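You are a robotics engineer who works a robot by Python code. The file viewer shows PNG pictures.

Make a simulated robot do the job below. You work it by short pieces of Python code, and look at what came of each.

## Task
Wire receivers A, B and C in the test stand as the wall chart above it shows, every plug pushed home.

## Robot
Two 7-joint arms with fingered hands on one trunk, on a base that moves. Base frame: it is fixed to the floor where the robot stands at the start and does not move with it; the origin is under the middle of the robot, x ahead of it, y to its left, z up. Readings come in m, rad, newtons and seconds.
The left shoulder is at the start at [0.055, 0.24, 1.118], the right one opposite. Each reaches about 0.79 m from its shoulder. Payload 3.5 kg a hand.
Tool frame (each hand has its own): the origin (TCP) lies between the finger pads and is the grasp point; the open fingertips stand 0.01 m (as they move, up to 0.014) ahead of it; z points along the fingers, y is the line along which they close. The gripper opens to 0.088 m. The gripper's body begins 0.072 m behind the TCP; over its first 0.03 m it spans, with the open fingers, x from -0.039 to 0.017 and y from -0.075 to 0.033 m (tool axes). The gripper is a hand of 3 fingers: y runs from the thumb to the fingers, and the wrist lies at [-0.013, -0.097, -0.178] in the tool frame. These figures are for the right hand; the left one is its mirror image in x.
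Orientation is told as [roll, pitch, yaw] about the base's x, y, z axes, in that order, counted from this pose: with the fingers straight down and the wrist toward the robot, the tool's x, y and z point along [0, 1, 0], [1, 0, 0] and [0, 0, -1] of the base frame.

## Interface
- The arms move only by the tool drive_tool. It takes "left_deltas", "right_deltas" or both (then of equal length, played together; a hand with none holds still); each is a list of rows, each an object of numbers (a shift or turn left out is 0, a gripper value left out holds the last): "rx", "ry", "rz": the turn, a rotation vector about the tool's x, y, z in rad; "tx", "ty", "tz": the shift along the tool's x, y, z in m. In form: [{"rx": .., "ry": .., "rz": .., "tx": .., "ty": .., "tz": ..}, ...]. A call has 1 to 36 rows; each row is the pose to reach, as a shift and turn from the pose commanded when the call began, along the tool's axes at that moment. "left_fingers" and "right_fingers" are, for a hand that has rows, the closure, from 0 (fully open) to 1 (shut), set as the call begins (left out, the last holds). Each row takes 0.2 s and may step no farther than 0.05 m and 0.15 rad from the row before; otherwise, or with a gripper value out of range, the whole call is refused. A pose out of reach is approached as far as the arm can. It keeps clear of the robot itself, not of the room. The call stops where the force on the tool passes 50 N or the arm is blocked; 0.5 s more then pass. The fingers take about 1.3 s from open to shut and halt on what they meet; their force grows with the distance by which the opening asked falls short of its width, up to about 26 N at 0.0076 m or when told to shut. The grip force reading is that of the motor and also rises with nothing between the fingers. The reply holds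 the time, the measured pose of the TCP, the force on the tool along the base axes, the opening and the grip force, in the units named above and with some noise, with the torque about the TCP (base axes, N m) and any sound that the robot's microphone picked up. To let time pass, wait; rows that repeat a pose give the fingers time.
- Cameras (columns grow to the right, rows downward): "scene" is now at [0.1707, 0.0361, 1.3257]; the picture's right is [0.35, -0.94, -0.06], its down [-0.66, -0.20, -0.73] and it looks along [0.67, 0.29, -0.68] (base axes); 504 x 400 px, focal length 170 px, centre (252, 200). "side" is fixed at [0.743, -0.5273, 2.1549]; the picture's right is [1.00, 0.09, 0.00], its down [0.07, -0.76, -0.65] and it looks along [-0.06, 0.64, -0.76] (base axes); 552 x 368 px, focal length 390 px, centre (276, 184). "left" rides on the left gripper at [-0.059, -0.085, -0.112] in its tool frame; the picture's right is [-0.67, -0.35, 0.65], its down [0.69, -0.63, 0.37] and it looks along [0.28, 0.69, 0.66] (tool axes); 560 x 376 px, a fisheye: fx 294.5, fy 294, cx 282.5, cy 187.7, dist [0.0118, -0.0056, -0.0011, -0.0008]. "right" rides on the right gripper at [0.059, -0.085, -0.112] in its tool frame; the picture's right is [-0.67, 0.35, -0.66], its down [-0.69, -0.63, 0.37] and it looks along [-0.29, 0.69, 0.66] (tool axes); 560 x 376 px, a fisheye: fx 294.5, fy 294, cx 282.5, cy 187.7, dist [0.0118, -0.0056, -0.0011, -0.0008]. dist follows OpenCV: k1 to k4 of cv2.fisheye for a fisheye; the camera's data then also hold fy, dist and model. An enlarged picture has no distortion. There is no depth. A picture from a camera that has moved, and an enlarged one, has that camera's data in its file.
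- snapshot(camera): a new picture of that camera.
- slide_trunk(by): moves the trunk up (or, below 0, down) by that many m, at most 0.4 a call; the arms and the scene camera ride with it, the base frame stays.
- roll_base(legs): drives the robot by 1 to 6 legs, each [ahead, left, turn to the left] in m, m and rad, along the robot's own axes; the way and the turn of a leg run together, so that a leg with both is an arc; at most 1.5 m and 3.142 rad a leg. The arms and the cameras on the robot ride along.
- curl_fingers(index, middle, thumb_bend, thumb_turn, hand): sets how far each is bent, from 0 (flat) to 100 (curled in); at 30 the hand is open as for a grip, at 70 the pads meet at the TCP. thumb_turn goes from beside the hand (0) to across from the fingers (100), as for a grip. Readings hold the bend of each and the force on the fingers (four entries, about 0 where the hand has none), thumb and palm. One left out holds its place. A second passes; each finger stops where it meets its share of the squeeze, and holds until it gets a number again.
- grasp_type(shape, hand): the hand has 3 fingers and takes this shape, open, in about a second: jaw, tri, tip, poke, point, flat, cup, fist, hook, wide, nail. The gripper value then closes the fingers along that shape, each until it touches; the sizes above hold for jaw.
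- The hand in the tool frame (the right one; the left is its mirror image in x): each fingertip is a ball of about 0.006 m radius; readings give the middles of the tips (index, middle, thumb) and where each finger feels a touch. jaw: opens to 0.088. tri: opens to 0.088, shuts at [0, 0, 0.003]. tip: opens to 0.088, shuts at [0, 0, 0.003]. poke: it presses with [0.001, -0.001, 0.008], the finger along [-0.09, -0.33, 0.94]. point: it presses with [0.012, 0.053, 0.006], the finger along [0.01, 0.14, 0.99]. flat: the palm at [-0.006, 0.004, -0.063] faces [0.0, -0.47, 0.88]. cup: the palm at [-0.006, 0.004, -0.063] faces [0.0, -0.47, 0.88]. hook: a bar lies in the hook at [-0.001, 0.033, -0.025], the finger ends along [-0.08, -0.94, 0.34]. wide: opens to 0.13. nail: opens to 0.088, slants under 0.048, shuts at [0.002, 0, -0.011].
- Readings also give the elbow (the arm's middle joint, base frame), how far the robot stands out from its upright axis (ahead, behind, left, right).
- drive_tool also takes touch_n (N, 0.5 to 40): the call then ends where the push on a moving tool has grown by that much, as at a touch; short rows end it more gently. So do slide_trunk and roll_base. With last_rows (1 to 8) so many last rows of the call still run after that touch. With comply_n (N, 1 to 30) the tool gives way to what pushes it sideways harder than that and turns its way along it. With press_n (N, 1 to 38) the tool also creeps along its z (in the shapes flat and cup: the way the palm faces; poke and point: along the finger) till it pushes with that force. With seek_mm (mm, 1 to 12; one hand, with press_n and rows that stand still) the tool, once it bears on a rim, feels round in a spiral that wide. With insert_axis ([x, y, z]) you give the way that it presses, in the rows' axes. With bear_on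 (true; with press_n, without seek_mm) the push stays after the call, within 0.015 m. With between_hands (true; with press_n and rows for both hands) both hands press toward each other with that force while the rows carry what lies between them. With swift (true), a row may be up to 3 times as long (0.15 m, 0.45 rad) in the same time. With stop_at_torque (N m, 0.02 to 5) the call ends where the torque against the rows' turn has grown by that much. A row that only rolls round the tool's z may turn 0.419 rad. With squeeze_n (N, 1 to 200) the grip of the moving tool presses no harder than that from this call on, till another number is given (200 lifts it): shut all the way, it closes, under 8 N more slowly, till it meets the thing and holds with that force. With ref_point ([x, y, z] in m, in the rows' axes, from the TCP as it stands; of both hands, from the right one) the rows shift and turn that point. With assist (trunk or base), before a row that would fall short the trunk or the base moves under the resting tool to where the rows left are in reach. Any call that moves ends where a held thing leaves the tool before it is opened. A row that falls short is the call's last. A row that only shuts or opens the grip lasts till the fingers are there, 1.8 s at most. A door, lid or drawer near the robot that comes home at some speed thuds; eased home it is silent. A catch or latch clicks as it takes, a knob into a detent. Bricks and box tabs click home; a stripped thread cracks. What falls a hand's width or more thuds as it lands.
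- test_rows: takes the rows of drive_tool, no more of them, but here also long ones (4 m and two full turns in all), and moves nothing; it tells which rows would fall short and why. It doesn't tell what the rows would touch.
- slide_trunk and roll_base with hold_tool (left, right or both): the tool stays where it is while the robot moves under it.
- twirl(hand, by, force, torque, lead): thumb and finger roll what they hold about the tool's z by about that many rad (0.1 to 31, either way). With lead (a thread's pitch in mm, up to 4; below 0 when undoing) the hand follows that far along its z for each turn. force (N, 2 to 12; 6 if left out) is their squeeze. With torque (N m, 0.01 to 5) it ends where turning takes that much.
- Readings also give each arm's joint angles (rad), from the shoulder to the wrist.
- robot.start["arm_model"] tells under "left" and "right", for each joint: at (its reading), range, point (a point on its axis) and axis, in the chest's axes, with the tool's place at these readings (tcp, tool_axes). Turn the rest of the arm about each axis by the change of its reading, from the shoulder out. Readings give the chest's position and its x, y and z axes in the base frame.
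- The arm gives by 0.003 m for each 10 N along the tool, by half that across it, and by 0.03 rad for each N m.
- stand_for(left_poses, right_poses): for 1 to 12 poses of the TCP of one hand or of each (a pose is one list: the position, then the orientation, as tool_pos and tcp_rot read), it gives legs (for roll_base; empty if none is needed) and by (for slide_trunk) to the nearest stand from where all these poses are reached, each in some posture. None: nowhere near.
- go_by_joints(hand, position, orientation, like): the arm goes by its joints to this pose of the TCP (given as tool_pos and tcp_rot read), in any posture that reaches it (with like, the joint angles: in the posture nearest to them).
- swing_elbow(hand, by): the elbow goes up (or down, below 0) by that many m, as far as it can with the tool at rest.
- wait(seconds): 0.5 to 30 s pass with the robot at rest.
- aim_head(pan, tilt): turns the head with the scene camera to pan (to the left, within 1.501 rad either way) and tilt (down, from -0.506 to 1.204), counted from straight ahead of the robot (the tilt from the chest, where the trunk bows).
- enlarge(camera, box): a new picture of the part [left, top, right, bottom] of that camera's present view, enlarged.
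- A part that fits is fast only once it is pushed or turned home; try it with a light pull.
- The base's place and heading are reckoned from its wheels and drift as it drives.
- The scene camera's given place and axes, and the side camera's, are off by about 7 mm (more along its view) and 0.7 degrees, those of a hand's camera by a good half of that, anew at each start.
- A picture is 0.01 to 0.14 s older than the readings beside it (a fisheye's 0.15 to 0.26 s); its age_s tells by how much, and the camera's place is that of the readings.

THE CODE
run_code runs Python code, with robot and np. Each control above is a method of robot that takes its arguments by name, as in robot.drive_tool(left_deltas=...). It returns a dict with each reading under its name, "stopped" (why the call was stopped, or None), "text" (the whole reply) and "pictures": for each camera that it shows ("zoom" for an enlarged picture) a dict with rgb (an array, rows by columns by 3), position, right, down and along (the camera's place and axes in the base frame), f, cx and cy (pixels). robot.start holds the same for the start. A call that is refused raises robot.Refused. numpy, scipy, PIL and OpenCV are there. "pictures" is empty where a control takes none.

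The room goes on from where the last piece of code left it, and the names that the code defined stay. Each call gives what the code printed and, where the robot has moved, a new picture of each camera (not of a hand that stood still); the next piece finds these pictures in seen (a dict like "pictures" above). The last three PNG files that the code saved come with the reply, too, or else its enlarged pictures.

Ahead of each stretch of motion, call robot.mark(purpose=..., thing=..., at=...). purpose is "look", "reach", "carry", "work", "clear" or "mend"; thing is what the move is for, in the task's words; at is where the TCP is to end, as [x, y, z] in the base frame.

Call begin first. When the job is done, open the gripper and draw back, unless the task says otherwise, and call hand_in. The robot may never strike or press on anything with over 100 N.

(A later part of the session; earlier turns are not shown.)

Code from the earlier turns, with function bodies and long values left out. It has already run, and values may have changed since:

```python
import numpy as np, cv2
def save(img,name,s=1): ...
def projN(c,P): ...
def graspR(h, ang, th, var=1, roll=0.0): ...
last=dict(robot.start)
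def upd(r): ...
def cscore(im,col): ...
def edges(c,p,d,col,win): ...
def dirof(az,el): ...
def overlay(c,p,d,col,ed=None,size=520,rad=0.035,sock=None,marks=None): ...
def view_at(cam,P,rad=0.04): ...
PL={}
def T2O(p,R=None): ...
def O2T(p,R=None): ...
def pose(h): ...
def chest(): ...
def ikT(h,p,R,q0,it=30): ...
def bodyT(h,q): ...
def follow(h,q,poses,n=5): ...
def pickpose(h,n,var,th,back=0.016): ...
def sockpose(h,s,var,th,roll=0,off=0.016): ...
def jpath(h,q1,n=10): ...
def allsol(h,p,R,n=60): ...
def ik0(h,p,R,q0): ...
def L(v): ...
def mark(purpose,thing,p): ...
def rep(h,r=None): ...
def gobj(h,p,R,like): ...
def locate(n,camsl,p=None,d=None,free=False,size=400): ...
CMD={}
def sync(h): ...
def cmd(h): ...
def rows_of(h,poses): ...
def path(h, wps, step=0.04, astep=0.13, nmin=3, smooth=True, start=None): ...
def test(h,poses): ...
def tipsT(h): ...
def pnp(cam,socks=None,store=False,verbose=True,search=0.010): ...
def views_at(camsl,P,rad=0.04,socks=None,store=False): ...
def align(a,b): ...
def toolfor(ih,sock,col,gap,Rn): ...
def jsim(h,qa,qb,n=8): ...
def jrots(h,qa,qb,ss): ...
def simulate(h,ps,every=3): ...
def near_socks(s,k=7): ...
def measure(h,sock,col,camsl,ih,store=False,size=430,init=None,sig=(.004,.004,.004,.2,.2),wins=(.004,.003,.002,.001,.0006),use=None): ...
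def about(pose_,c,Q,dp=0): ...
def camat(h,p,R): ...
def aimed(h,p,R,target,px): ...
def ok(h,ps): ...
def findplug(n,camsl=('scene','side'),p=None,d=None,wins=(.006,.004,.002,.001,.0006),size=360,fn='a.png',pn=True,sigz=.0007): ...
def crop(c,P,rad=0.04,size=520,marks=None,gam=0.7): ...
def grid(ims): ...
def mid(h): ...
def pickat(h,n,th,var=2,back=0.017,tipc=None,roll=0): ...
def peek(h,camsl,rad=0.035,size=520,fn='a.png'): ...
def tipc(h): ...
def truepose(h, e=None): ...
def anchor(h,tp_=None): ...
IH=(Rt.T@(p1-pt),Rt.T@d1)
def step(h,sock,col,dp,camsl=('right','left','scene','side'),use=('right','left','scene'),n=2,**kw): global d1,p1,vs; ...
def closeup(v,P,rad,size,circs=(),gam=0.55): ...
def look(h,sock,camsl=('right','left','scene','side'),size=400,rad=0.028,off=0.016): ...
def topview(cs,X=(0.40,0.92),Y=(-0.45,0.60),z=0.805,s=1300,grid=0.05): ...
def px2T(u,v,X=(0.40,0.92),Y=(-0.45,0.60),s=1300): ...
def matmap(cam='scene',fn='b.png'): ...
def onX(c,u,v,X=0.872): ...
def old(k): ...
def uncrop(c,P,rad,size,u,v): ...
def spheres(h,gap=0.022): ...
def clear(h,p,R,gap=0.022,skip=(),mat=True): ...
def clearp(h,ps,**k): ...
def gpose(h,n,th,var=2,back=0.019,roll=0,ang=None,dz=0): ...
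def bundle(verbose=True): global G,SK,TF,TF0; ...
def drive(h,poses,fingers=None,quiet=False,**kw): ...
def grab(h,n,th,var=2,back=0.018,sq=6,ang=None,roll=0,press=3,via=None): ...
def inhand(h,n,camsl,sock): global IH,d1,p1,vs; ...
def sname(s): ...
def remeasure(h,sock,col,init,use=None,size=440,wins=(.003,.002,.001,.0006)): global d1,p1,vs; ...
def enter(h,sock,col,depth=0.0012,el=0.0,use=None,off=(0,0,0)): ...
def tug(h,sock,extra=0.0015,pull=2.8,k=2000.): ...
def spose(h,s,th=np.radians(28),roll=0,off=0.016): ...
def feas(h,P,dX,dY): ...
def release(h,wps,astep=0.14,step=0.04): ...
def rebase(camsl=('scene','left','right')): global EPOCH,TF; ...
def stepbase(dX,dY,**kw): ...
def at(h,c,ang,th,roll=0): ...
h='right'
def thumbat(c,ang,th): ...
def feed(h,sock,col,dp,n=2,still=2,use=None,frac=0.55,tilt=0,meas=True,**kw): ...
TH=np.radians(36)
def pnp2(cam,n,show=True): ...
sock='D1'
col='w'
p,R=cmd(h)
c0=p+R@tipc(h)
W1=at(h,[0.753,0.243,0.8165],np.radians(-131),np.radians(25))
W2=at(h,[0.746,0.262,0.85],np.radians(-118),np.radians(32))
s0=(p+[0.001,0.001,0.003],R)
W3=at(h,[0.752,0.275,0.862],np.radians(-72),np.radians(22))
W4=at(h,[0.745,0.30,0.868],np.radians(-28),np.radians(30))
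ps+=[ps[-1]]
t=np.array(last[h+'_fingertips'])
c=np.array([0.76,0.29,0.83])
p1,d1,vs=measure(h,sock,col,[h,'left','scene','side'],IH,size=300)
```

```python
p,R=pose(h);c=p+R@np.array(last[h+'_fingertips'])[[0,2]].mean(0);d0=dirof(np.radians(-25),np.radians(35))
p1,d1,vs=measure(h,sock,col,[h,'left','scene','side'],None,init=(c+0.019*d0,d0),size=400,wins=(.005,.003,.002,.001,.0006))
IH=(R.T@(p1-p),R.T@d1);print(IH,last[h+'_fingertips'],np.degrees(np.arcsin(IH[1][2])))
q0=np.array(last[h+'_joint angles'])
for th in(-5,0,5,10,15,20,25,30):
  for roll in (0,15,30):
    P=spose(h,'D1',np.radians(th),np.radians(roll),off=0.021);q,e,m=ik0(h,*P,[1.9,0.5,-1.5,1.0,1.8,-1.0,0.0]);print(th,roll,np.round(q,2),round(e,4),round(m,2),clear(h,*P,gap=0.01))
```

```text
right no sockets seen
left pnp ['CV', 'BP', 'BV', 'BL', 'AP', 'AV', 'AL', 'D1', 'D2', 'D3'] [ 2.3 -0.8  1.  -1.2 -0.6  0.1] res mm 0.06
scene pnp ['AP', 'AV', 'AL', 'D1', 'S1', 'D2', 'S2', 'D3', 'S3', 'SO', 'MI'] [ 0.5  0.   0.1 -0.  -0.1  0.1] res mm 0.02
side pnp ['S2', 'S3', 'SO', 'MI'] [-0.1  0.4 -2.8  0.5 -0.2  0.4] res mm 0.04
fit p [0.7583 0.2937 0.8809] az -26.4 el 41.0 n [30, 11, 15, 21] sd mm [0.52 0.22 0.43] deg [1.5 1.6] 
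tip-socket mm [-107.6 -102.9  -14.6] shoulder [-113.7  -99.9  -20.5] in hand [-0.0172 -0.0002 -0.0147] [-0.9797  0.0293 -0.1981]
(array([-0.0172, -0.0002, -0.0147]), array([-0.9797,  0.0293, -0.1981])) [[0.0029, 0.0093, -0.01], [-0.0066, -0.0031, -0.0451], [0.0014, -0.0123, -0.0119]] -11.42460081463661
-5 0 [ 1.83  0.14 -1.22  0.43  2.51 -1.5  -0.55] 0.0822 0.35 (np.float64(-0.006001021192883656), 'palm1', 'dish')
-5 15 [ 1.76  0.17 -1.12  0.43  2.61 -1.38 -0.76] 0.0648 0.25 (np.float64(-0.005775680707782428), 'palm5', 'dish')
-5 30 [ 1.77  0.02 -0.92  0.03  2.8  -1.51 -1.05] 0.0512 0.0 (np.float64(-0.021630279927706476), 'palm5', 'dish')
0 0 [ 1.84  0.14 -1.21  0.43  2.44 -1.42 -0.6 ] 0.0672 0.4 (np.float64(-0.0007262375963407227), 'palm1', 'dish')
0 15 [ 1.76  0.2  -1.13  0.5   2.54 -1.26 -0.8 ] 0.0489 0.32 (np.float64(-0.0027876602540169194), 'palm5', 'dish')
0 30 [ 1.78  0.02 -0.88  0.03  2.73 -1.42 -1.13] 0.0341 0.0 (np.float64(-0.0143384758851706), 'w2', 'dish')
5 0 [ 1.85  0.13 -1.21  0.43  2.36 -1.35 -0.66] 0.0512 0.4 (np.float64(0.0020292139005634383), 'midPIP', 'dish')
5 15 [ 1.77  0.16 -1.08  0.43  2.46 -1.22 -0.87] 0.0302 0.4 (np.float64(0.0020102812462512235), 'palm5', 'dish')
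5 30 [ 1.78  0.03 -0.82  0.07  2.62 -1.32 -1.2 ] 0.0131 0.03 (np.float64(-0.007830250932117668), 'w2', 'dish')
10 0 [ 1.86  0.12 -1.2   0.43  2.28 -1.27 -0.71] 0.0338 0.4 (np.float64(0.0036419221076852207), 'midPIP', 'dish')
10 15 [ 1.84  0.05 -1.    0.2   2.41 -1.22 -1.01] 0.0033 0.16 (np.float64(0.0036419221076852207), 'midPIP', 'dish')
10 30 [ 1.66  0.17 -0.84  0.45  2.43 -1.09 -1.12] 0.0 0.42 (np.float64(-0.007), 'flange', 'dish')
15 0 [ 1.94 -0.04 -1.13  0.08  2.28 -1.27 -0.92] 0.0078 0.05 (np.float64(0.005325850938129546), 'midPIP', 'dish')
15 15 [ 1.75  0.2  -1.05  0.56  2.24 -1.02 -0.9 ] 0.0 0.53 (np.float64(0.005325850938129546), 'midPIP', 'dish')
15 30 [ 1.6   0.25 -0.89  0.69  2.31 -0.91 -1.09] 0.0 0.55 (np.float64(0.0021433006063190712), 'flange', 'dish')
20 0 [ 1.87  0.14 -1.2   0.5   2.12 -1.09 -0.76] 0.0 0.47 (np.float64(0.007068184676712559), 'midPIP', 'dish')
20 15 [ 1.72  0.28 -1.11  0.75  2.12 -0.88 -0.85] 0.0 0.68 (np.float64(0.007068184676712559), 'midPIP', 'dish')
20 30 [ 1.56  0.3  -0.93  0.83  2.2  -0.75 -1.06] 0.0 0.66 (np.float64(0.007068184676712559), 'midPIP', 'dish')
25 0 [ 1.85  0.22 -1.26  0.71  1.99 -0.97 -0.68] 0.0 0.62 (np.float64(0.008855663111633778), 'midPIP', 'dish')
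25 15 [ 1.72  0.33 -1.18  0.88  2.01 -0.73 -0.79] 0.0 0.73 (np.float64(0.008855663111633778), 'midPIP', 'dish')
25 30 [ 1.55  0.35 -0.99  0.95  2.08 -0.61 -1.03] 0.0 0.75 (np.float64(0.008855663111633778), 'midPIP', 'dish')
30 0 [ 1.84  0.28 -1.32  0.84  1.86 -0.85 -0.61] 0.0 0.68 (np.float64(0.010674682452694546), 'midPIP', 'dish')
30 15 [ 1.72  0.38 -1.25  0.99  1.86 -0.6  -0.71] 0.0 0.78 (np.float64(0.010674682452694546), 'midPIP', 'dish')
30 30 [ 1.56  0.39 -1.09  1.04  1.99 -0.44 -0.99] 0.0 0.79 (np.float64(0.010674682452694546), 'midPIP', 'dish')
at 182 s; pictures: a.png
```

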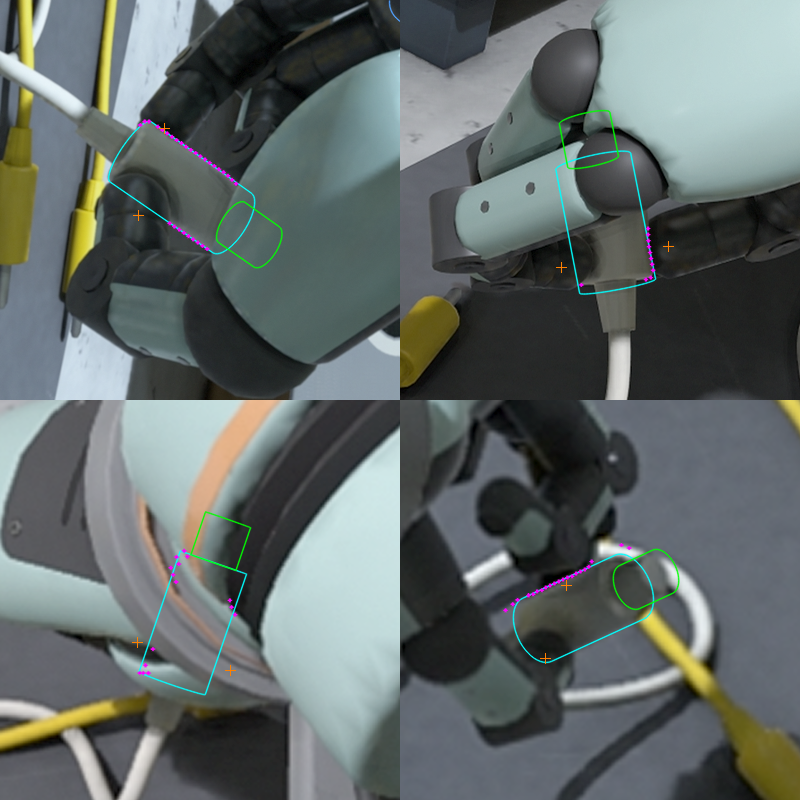

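```python
print(last[h+'_bend'])
p,R=cmd(h);mark('mend','white lead plug (level it in the pinch)',p)
r=drive(h,[(p,R)],fingers=1.0,squeeze_n=6);print(last[h+'_bend'],last[h+'_fingertips'],last.get(h+'_touch'))
r=upd(robot.curl_fingers(middle=88,hand=h));rep(h);print(r['text'][-900:])
print(last[h+'_bend'],last[h+'_fingertips'],r.get(h+'_touch'))
peek(h,('right','left','side'),rad=0.04,size=450,fn='b.png')
```

```text
[74.0, 97.0, 50.0, 100.0]
t 181.9 right p [0.7514 0.2976 0.8596] F [0.2 0.5 0.5] w 0.0089 g 3.0 ff [2.4, 0.0, 0.0, 0.0, 2.5, 0.0] q [ 1.93  0.67 -1.63  1.79  1.12 -1.08  0.96] stop: None
[74.0, 97.0, 50.0, 100.0] [[0.0029, 0.0093, -0.01], [-0.0066, -0.0031, -0.0451], [0.0014, -0.0123, -0.0119]] [[0.003, 0.0046, -0.0097], None, [0.0011, -0.0083, -0.0099]]
t 182.8 right p [0.7515 0.2975 0.8596] F [-0.4  0.3  0.4] w 0.0077 g 2.2 ff [2.5, 0.4, 0.0, 0.0, 2.5, 0.1] q [ 1.93  0.67 -1.63  1.79  1.12 -1.08  0.96] stop: None
735, 0.5759, 0.8596]
right_tcp_rot: [-0.515, -0.007, 1.484]
right_contact_force: [-0.5, 0.1, 0.4]
right_mean force: [0.03, -0.25, 0.05]
right_torque: [-0.03, -0.02, -0.04]
right_width: 0.0077
right_grip_force: 2.2
right_shape: fingers
right_bend: [74.0, 96.0, 50.0, 100.0]
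right_finger forces: [2.5, 0.4, 0.0, 0.0, 2.5, 0.1]
right_fingertips: [[0.0029, 0.0093, -0.01], [-0.0084, -0.0053, -0.0433], [0.0014, -0.0123, -0.0119]]
right_touch: [[0.002, 0.0054, -0.0093], -, [0.0011, -0.0093, -0.0098]]
right_joint angles: [1.934, 0.667, -1.632, 1.794, 1.119, -1.084, 0.963]
right_elbow: [0.5465, 0.2177, 1.1122]
trunk travel left (down, up): [-0.139, 0.315]
robot x, y, heading: [0.0609, 0.3135, 0.398]
stands out: [0.593, 0.259, 0.579, 0.338]
chest position: [0.1098, 0.3361, 1.0559]
chest axes: [[0.8876, 0.3788, -0.2623], [-0.3928, 0.9196, -0.0012], [0.2407, 0.1041, 0.965]]
head pan, tilt: [0.0, 0.62]
[74.0, 96.0, 50.0, 100.0] [[0.0029, 0.0093, -0.01], [-0.0084, -0.0053, -0.0433], [0.0014, -0.0123, -0.0119]] [[0.002, 0.0054, -0.0093], None, [0.0011, -0.0093, -0.0098]]
at 183 s; pictures: scene, side, b.png
```

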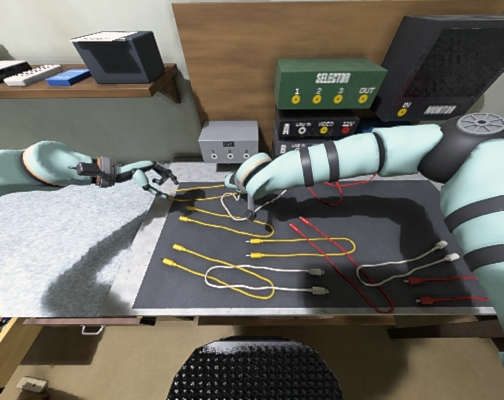

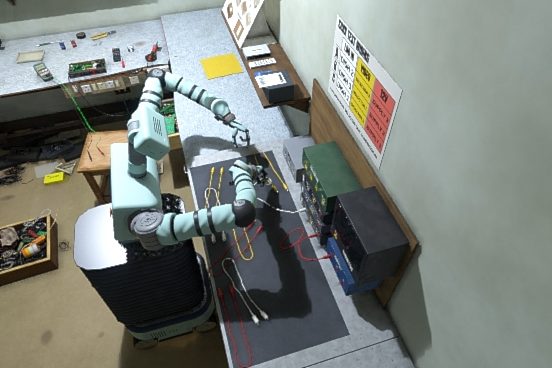

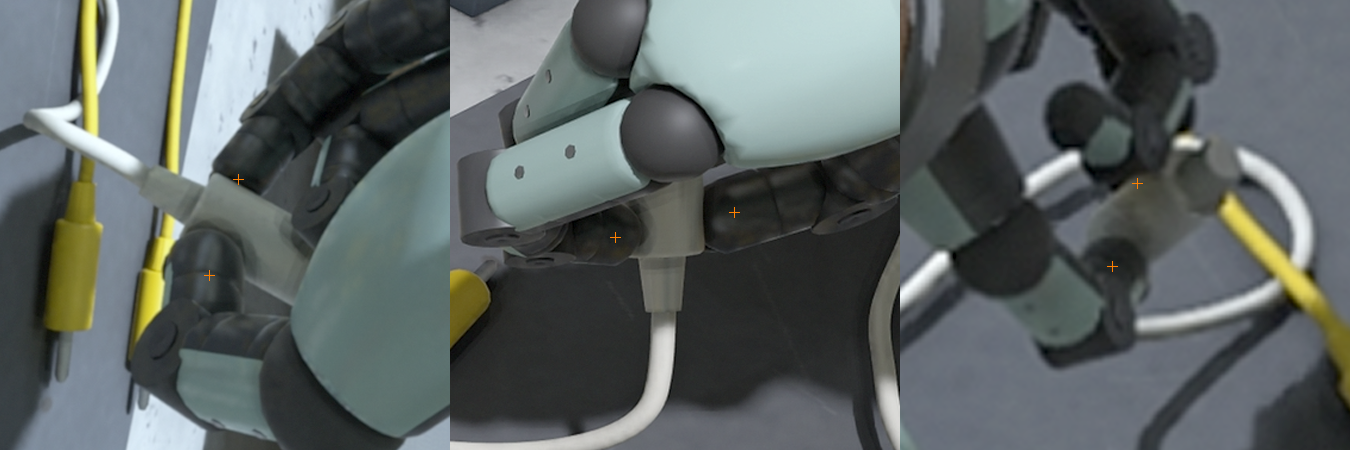

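```python
r=upd(robot.curl_fingers(middle=86,hand=h));rep(h);print(r['text'].split('\n')[0], r.get('stopped'))
print(last[h+'_bend'],last[h+'_fingertips'],r.get(h+'_touch'))
print([l for l in r['text'].split('\n') if not l.startswith(('left_','right_'))])
peek(h,('right','left','side'),rad=0.04,size=450,fn='b.png')
```

```text
t 184.1 right p [0.7515 0.2975 0.8596] F [ 0.1 -0.3  0.6] w 0.0077 g 3.0 ff [2.3, 0.8, 0.0, 0.0, 2.4, 0.0] q [ 1.93  0.67 -1.63  1.79  1.12 -1.08  0.96] stop: None
time: 184.1 None
[74.0, 93.0, 50.0, 100.0] [[0.0029, 0.0093, -0.01], [-0.0075, -0.006, -0.0388], [0.0013, -0.0137, -0.0109]] [[0.0027, 0.0054, -0.0105], [-0.0088, 0.0018, -0.0199], [0.0016, -0.0086, -0.0094]]
['time: 184.1', 'trunk travel left (down, up): [-0.139, 0.315]', 'robot x, y, heading: [0.0609, 0.3135, 0.398]', 'stands out: [0.594, 0.259, 0.579, 0.338]', 'chest position: [0.1099, 0.3361, 1.0559]', 'chest axes: [[0.8876, 0.3788, -0.2623], [-0.3928, 0.9196, -0.0012], [0.2407, 0.1041, 0.965]]', 'head pan, tilt: [0.0, 0.62]']
at 184 s; pictures: scene, side, b.png
```

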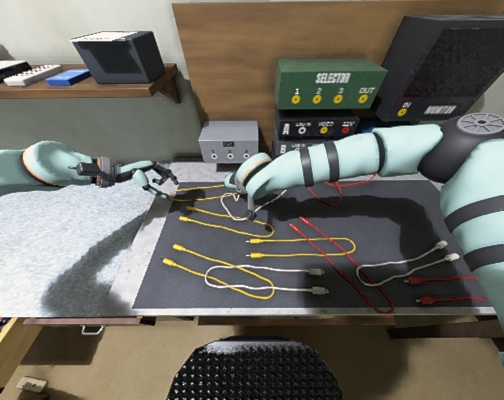

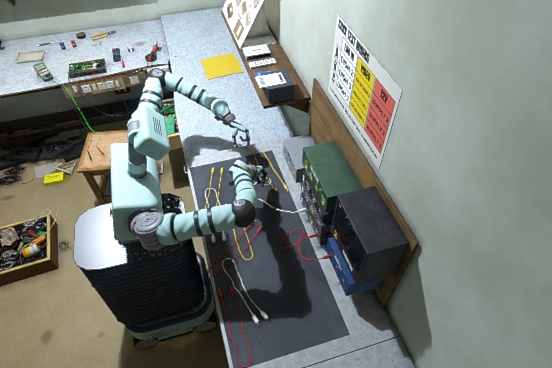

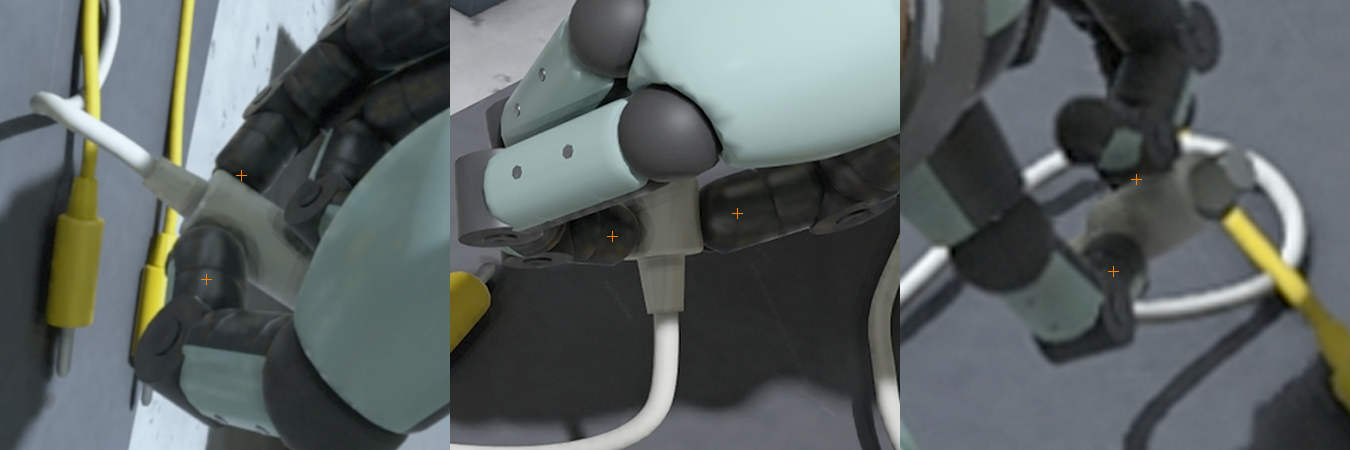

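```python
c=np.array([0.76,0.25,0.805])
def topv(cam,c,rad=0.13,size=650,z=0.804):
    v=view_at(cam,np.array([c[0],c[1],z]),rad*1.45)
    if v is None: return np.zeros((size,size,3),np.uint8)
    u=np.linspace(rad,-rad,size);X,Y=np.meshgrid(c[0]+u,c[1]+u,indexing='ij')
    uv=projN(v,np.c_[X.ravel(),Y.ravel(),np.full(X.size,z)]).reshape(size,size,2).astype(np.float32)
    im=cv2.remap(np.ascontiguousarray(v['rgb']),uv[...,0],uv[...,1],cv2.INTER_LINEAR);im=(255*(im/255.)**0.8).astype(np.uint8)
    for x in np.arange(np.ceil((c[0]-rad)/0.02)*0.02,c[0]+rad,0.02):
        i=int((c[0]+rad-x)/(2*rad)*size);cv2.line(im,(0,i),(10,i),(0,255,255),1);cv2.putText(im,'%.2f'%x,(12,i+4),0,0.35,(0,255,255),1)
    for y in np.arange(np.ceil((c[1]-rad)/0.02)*0.02,c[1]+rad,0.02):
        j=int((c[1]+rad-y)/(2*rad)*size);cv2.line(im,(j,0),(j,10),(0,255,255),1);cv2.putText(im,'%.2f'%y,(j-14,22),0,0.35,(0,255,255),1)
    return im
save(np.hstack([topv(k,c,size=560) for k in('scene','side','left')]),'a.png')
```

```text
at 184 s; pictures: a.png
```

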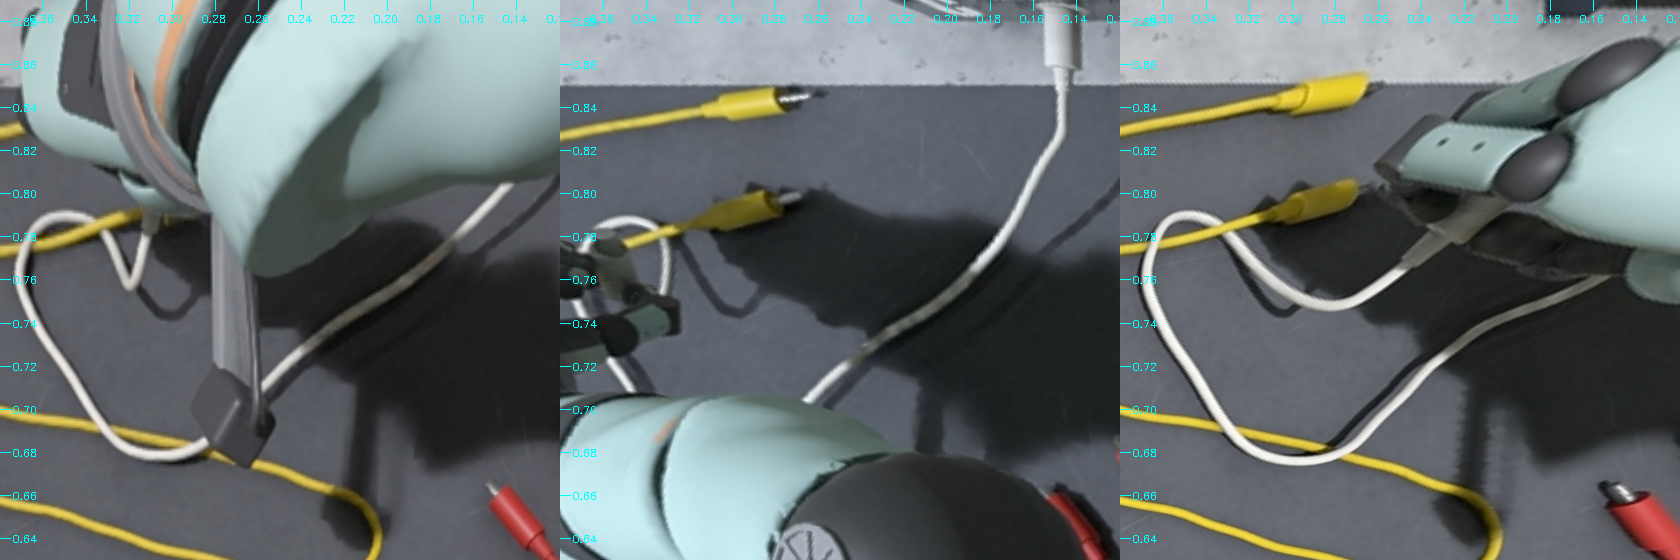

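```python
TH=np.radians(38)
W1=at(h,[0.735,0.24,0.855],np.radians(-82),np.radians(33));W2=at(h,[0.721,0.183,0.826],np.radians(-110),TH);W3=at(h,[0.716,0.170,0.8095],np.radians(-113),TH)
ps=path(h,[W1,W2,W3],step=0.014,astep=0.12);ps+=[ps[-1]]
clearp(h,ps,gap=0.01,mat=False);print(len(ps));assert ok(h,ps)
mark('mend','white lead plug (level it on the mat)',W3[0])
r=drive(h,ps);t=np.array(last[h+'_fingertips']);print(t,np.linalg.norm(t[0]-t[2]),tipsT(h))
p,R=pose(h);c=p+R@t[[0,2]].mean(0);d0=dirof(np.radians(-113),np.radians(8))
p1,d1,vs=measure(h,sock,col,[h,'left','scene','side'],None,init=(c+0.019*d0,d0),size=380,wins=(.005,.003,.002,.001,.0006))
save(np.hstack([topv(k,[0.76,0.25],size=520) for k in('scene','side','left')]),'b.png')
```

```text
clearance 79.7 mm idxPIP-CL row 15/17
17
t 187.7 right p [0.7232 0.1878 0.8244] F [-0.2 -0.4  0.8] w 0.0026 g 0.1 ff [0.0, 0.0, 0.0, 0.0, 0.1, 0.0] q [ 2.11  0.38 -1.95  1.54  1.99 -1.98  2.25] stop: stopped in row 15 (right hand): the held thing left the tool; the commanded pose is now the measured one
[[ 0.0033  0.007  -0.0115]
 [-0.0073 -0.0083 -0.0372]
 [ 0.0014 -0.011  -0.0116]] 0.018100276240985935 [[0.7323 0.1953 0.8316]
 [0.7193 0.2056 0.8587]
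 [0.7145 0.1983 0.833 ]]
right pnp ['BL', 'AL'] [ 0.7  2.5 -0.2 -0.6  0.3  0.4] res mm 0.00
left pnp ['CV', 'BP', 'BV', 'BL', 'AP', 'AV', 'AL', 'D1', 'D2', 'D3'] [ 2.1 -0.5  0.2 -0.3 -0.4  0. ] res mm 0.06
scene pnp ['AL', 'D1', 'S1', 'D2', 'S2', 'D3', 'S3', 'SO'] [0.3 0.1 0.1 0.  0.  0.3] res mm 0.02
side pnp ['S1', 'S2', 'S3', 'SO'] [ 0.   0.3 -0.7  0.4 -0.1  0.2] res mm 0.04
fit p [0.7167 0.1768 0.8389] az -117.9 el 17.0 n [8, 11, 5, 32] sd mm [0.23 0.26 0.36] deg [1.2 1.6] 
tip-socket mm [-159.3 -224.4  -59.8] shoulder [-155.3 -216.8  -62.5] in hand [-0.0185 -0.0037 -0.0043] [-0.9193 -0.2315  0.3182]
at 188 s; pictures: scene, right, side, a.png, b.png
```

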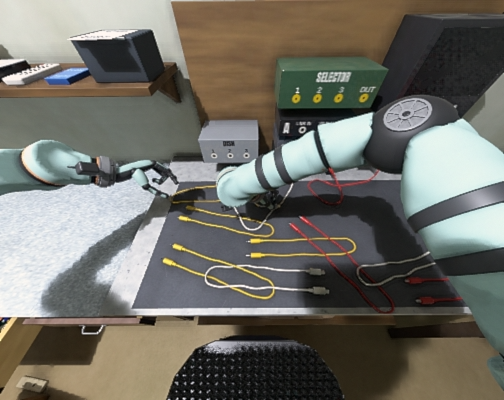

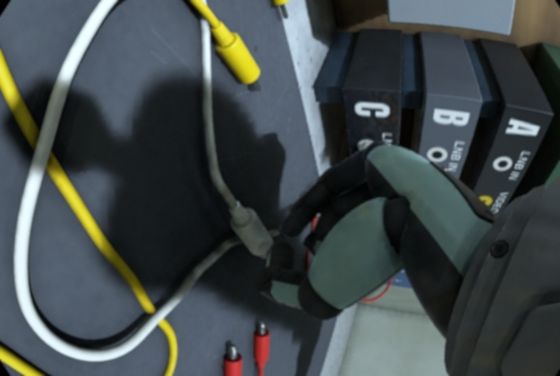

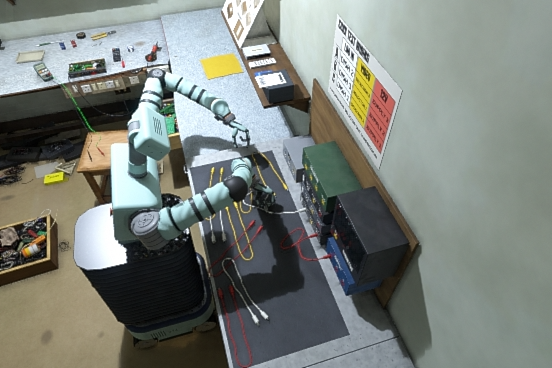

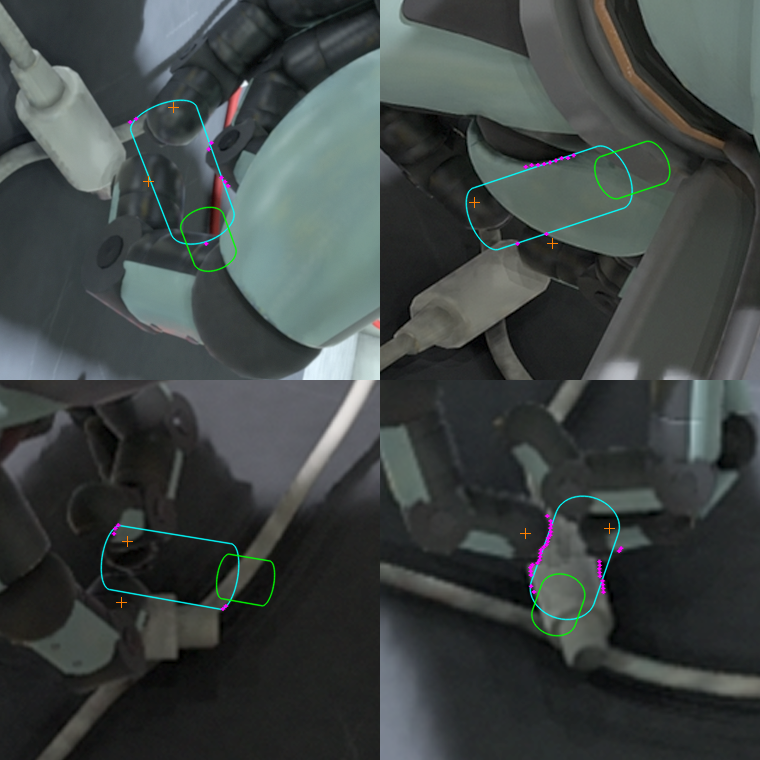

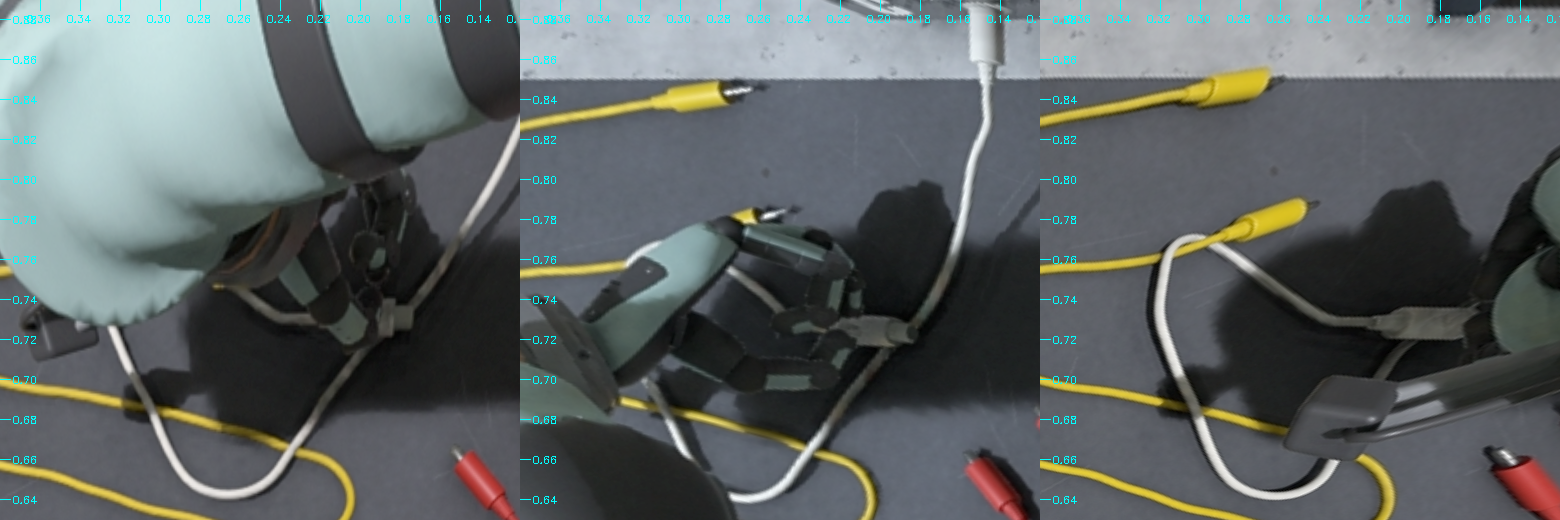

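```python
p1,d1,vs=measure(h,sock,col,[h,'left','scene','side'],None,init=(np.array([0.728,0.187,0.812]),dirof(np.radians(-95),np.radians(8))),size=380,wins=(.006,.004,.002,.001,.0006))
W2B=(p1,d1)
findplug('y4a',('right','left','side'),p=[0.786,0.252],d=dirof(np.radians(-68),0),fn='b.png')
```

```text
right pnp ['BL', 'AL'] [ 0.7  2.5 -0.2 -0.6  0.3  0.4] res mm 0.00
left pnp ['CV', 'BP', 'BV', 'BL', 'AP', 'AV', 'AL', 'D1', 'D2', 'D3'] [ 2.1 -0.5  0.2 -0.3 -0.4  0. ] res mm 0.06
scene pnp ['AL', 'D1', 'S1', 'D2', 'S2', 'D3', 'S3', 'SO'] [ 0.3  0.   0.1 -0.  -0.   0.3] res mm 0.02
side pnp ['S2', 'S3', 'SO'] [-0.   0.2 -0.4  0.3 -0.1  0.2] res mm 0.03
fit p [0.7225 0.1835 0.8139] az -93.3 el 7.2 n [58, 51, 20, 46] sd mm [0.12 0.2  0.21] deg [0.5 0.8] 
tip-socket mm [-150.  -219.   -86.3] shoulder [-149.5 -210.1  -87.4] in hand [0.0027 0.0004 0.011 ] [-0.8587  0.1837  0.4784]
fit p [0.7805 0.2559 0.8069] az -71.1 el 0.1 n [56, 58, 17] sd mm [0.13 0.15 0.13] deg [0.4 0.4]
at 188 s; pictures: a.png, b.png
```

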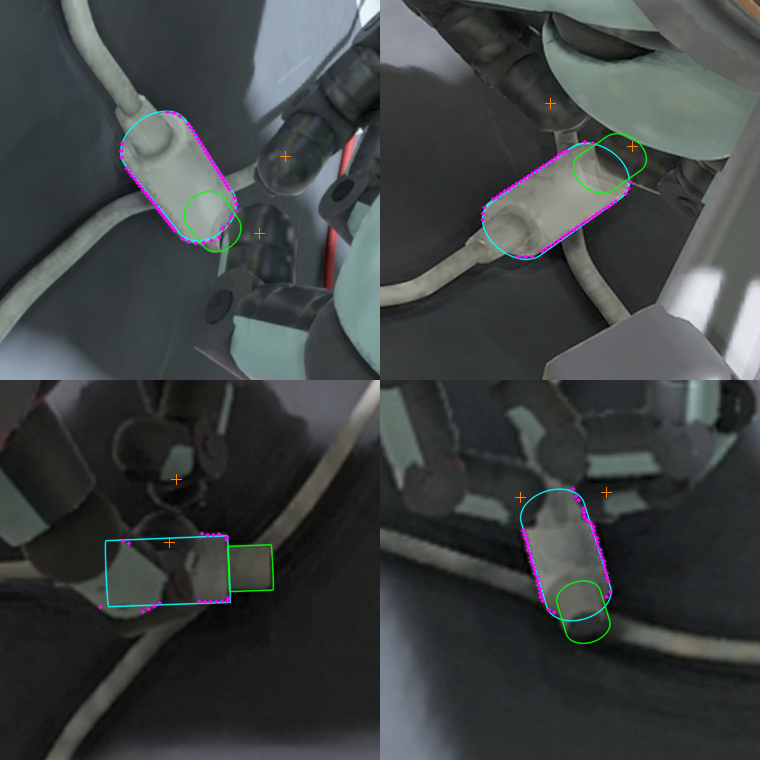

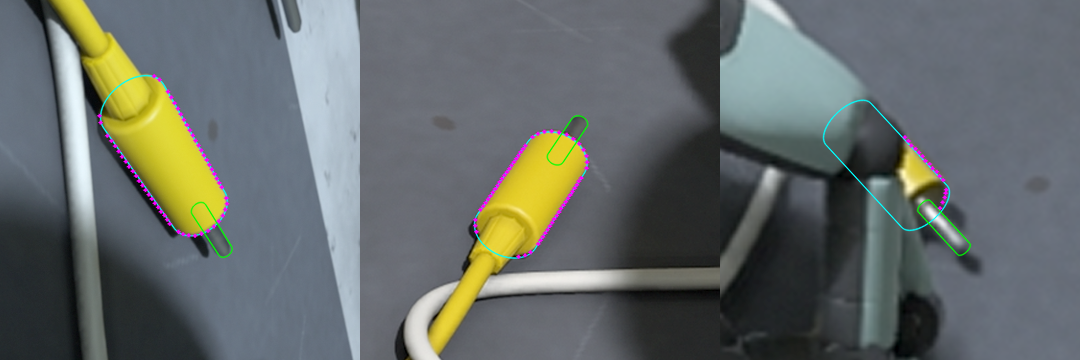

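```python
pp,dd=W2B;PL['w2b']=W2B;ang=np.arctan2(dd[1],dd[0]);cg=pp-0.0185*dd
G=at(h,cg,ang,np.radians(44),np.radians(-10));hov=(G[0]+[0,0,0.020],G[1])
ps=path(h,[hov],astep=0.09,step=0.01);ps+=[ps[-1]]*2
print(clear(h,*G,gap=0.035));assert ok(h,ps)
mark('mend','white lead plug (grip it anew)',G[0])
r=drive(h,ps,fingers=0.71,squeeze_n=200);print(last[h+'_shape'],last[h+'_fingertips'])
anchor(h);print(cmd(h)[0],hov[0],pose(h)[0])
p1,d1,vs=measure(h,sock,col,[h,'left','scene','side'],None,init=W2B,size=380)
```

```text
(np.float64(0.0059743335931602415), 'idxPIP', 'mat')
t 189.5 right p [0.7226 0.1934 0.8242] F [ 0.6 -0.1  0. ] w 0.0254 g 0.1 ff [0.1, 0.0, 0.0, 0.0, 0.1, 0.1] q [ 2.07  0.37 -1.89  1.49  1.97 -2.    1.95] stop: None
nail [[0.0004, 0.0188, -0.0105], [-0.0082, -0.0037, -0.039], [0.001, -0.0185, -0.0114]]
right pnp ['D3'] [-0.1  1.4  0.8 -0.4 -0.2  0.2] res mm 0.00
[0.7225 0.1927 0.8247] [0.7223 0.1932 0.8248] [0.7226 0.1934 0.8242]
right pnp ['D3'] [-0.1  1.4  0.8 -0.4 -0.2  0.2] res mm 0.00
left pnp ['CV', 'BP', 'BV', 'BL', 'AP', 'AV', 'AL', 'D1', 'D2', 'D3'] [ 1.9 -0.5  0.7 -1.1 -0.2 -0.2] res mm 0.06
scene pnp ['AL', 'D1', 'S1', 'D2', 'S2', 'D3', 'S3', 'SO'] [ 0.4 -0.   0.1  0.   0.1  0.3] res mm 0.02
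side pnp ['S2', 'S3', 'SO'] [-0.   0.2 -0.5  0.4 -0.1  0.3] res mm 0.04
fit p [0.7223 0.1843 0.8148] az -93.6 el 5.8 n [58, 48, 37, 50] sd mm [0.1  0.13 0.16] deg [0.4 0.6] 
tip-socket mm [-150.3 -218.2  -85.6] shoulder [-149.7 -209.3  -86.5] in hand [-0.0002  0.0019  0.0129] [-0.7846 -0.0169  0.6197]
at 190 s; pictures: scene, right, side, a.png
```

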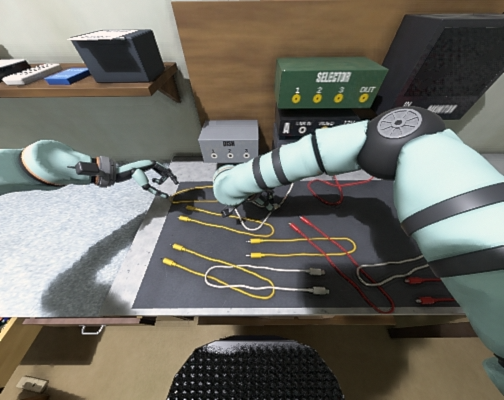

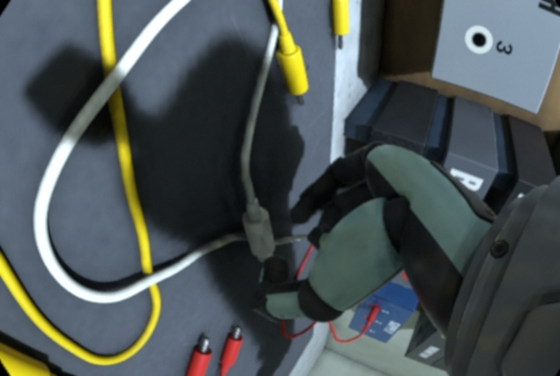

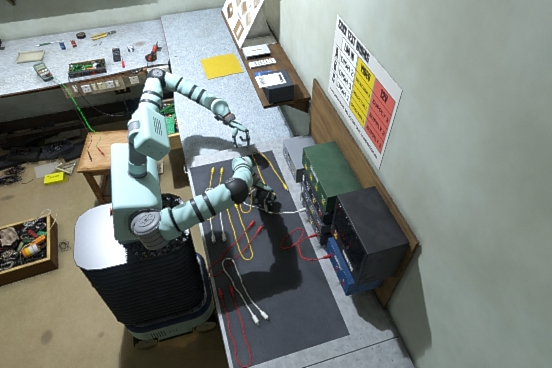

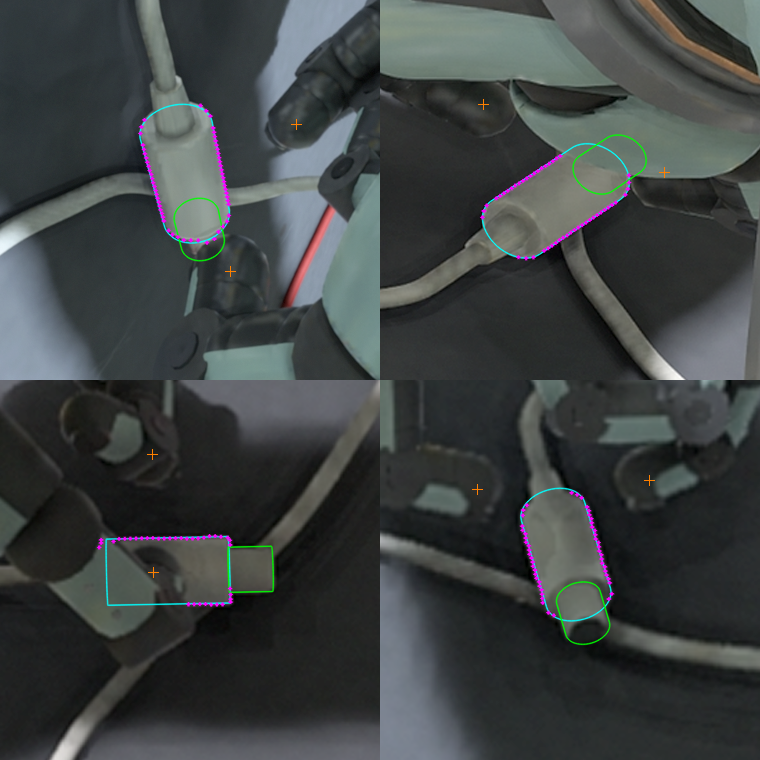

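```python
pp=(p1+W2B[0])/2;dd=d1;cg=pp-0.0185*dd-[0,0,0.0003]
G=at(h,cg,ang,np.radians(44),np.radians(-10))
ps=path(h,[G],step=0.009);ps+=[ps[-1]]*2
r=drive(h,ps)
p1,d1,vs=measure(h,sock,col,[h,'left','scene','side'],None,init=(pp,dd),size=380)
pt,Rt=truepose(h);t=np.array(last[h+'_fingertips']);c=pt+Rt@t[[0,2]].mean(0);s=(p1-c)@d1;print('pinch behind shoulder',s,'axis - pinch',Rt.T@(p1-s*d1-c),p1-s*d1-c)
```

```text
t 190.8 right p [0.7228 0.1949 0.8053] F [ 0.1 -0.7  0.2] w 0.0254 g 0.0 ff [0.0, 0.1, 0.0, 0.0, 0.0, 0.0] q [ 2.03  0.35 -1.9   1.46  1.94 -1.99  1.95] stop: None
right pnp ['D3'] [ 1.2  3.4 -0.1 -0.3  0.3  0.5] res mm 0.01
left pnp ['CV', 'BP', 'BV', 'BL', 'AP', 'AV', 'AL', 'D1', 'D2', 'D3'] [ 2.1 -0.7  0.7 -0.7 -0.3  0. ] res mm 0.06
scene pnp ['AP', 'AV', 'AL', 'D1', 'S1', 'D2', 'S2', 'D3', 'S3', 'SO', 'MI'] [ 0.4  0.   0.1  0.  -0.   0.2] res mm 0.02
side pnp ['S1', 'S2', 'S3', 'SO', 'MI'] [-0.1  0.3 -2.4  0.4 -0.1  0.2] res mm 0.04
fit p [0.722  0.1841 0.8148] az -94.3 el 7.2 n [46, 9, 53, 50] sd mm [0.12 0.11 0.16] deg [0.5 0.6] 
tip-socket mm [-150.7 -218.4  -85.5] shoulder [-150.  -209.5  -86.6] in hand [-0.0142 -0.0017  0.0008] [-0.7974 -0.0315  0.6026]
right pnp ['D3'] [ 1.2  3.4 -0.1 -0.3  0.3  0.5] res mm 0.01
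pinch behind shoulder 0.01673167076892511 axis - pinch [0.0009 0.0006 0.0012] [ 0.0003 -0.0002 -0.0016]
at 191 s; pictures: scene, right, side, a.png
```

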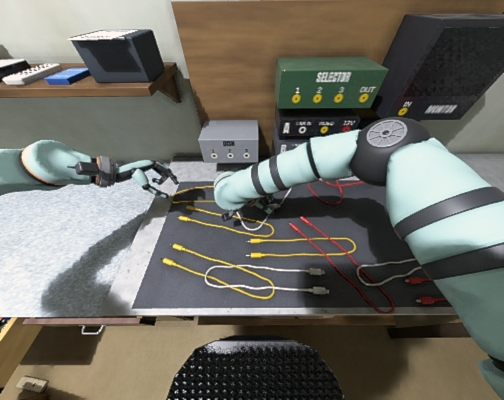

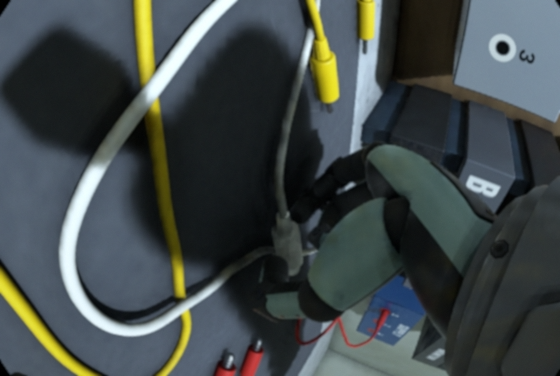

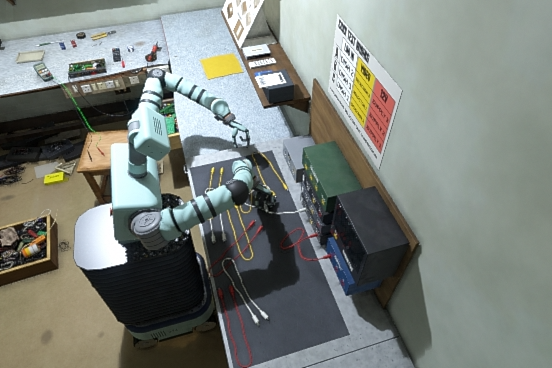

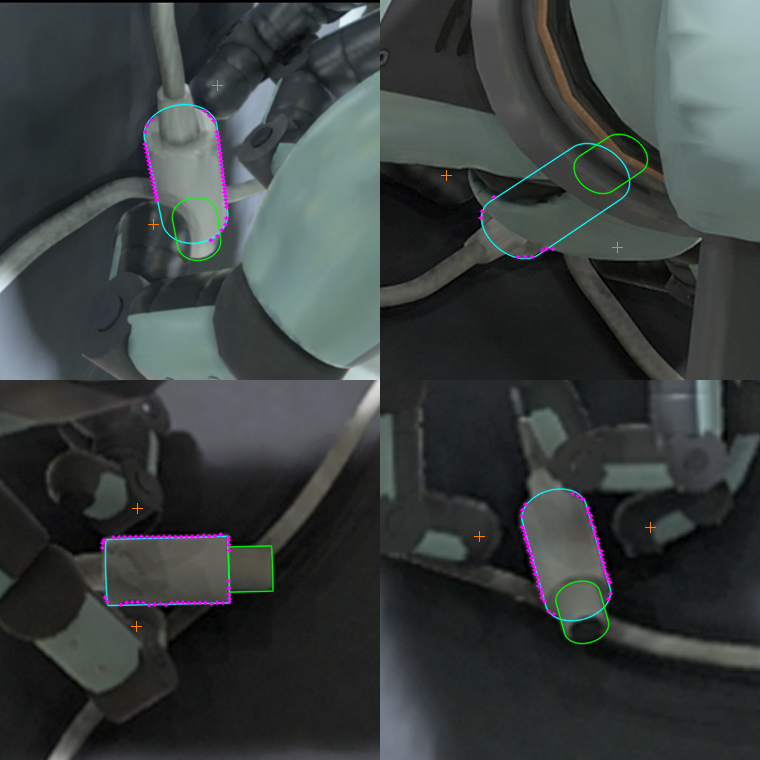

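```python
p,R=cmd(h);G=(p+[0,0.0008,-0.001],R)
r=drive(h,[G]*5,fingers=1.0,squeeze_n=8);t=np.array(last[h+'_fingertips']);print(t[[0,2]],last.get(h+'_touch'),np.linalg.norm(t[0]-t[2]))
PL['w2b']=(p1,d1);inhand(h,'w2b',('right','scene','side','left'),'D1')
def pinchinfo(h):
    t=np.array(last[h+'_fingertips']);c=t[[0,2]].mean(0);s=(IH[0]-c)@IH[1];print('pinch %.1f mm behind shoulder; axis-pinch'%(s*1000),np.round((IH[0]-s*IH[1]-c)*1000,1),'theta %.1f yaw %.1f'%(np.degrees(np.arcsin(IH[1][2])),np.degrees(np.arcsin(IH[1][1]))))
pinchinfo(h)
```

```text
t 192.3 right p [0.7219 0.1943 0.8027] F [-0.9  0.  -0.1] w 0.0103 g 8.0 ff [5.6, 0.0, 0.1, 0.0, 5.7, 0.0] q [ 2.03  0.35 -1.9   1.46  1.94 -1.98  1.95] stop: None
[[ 0.0029  0.0092 -0.0105]
 [ 0.0021 -0.0129 -0.0119]] [[0.0019, 0.0053, -0.0102], None, [0.0017, -0.0093, -0.0127]] 0.02215874545185264
right pnp ['D3'] [ 1.1  2.3 -0.1 -0.3  0.2  0.5] res mm 0.01
scene pnp ['AP', 'AV', 'AL', 'D1', 'S1', 'D2', 'S2', 'D3', 'S3', 'SO', 'MI'] [ 0.4  0.1  0.1  0.1 -0.1  0.2] res mm 0.02
side pnp ['S2', 'S3', 'SO'] [ 0.   0.2 -0.6  0.4 -0.1  0.2] res mm 0.04
left pnp ['CV', 'BP', 'BV', 'BL', 'AP', 'AV', 'AL', 'D1', 'D2', 'D3'] [ 2.  -0.6  0.6 -0.8 -0.4 -0.2] res mm 0.06
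fit p [0.7201 0.1854 0.8149] az -94.5 el 6.6 n [39, 37, 50, 11] sd mm [0.13 0.15 0.15] deg [0.5 0.6] 
tip-socket mm [-152.6 -217.2  -85.5] shoulder [-151.9 -208.2  -86.5] in hand [-0.0147 -0.0033 -0.0022] [-0.7911 -0.0354  0.6107]
right pnp ['D3'] [ 1.1  2.3 -0.1 -0.3  0.2  0.5] res mm 0.01
IH (array([-0.0123, -0.0023, -0.0005]), array([-0.7917, -0.0377,  0.6097]))
pinch 18.3 mm behind shoulder; axis-pinch [-0.4  0.2 -0.4] theta 37.6 yaw -2.2
at 192 s; pictures: scene, right, side, a.png
```

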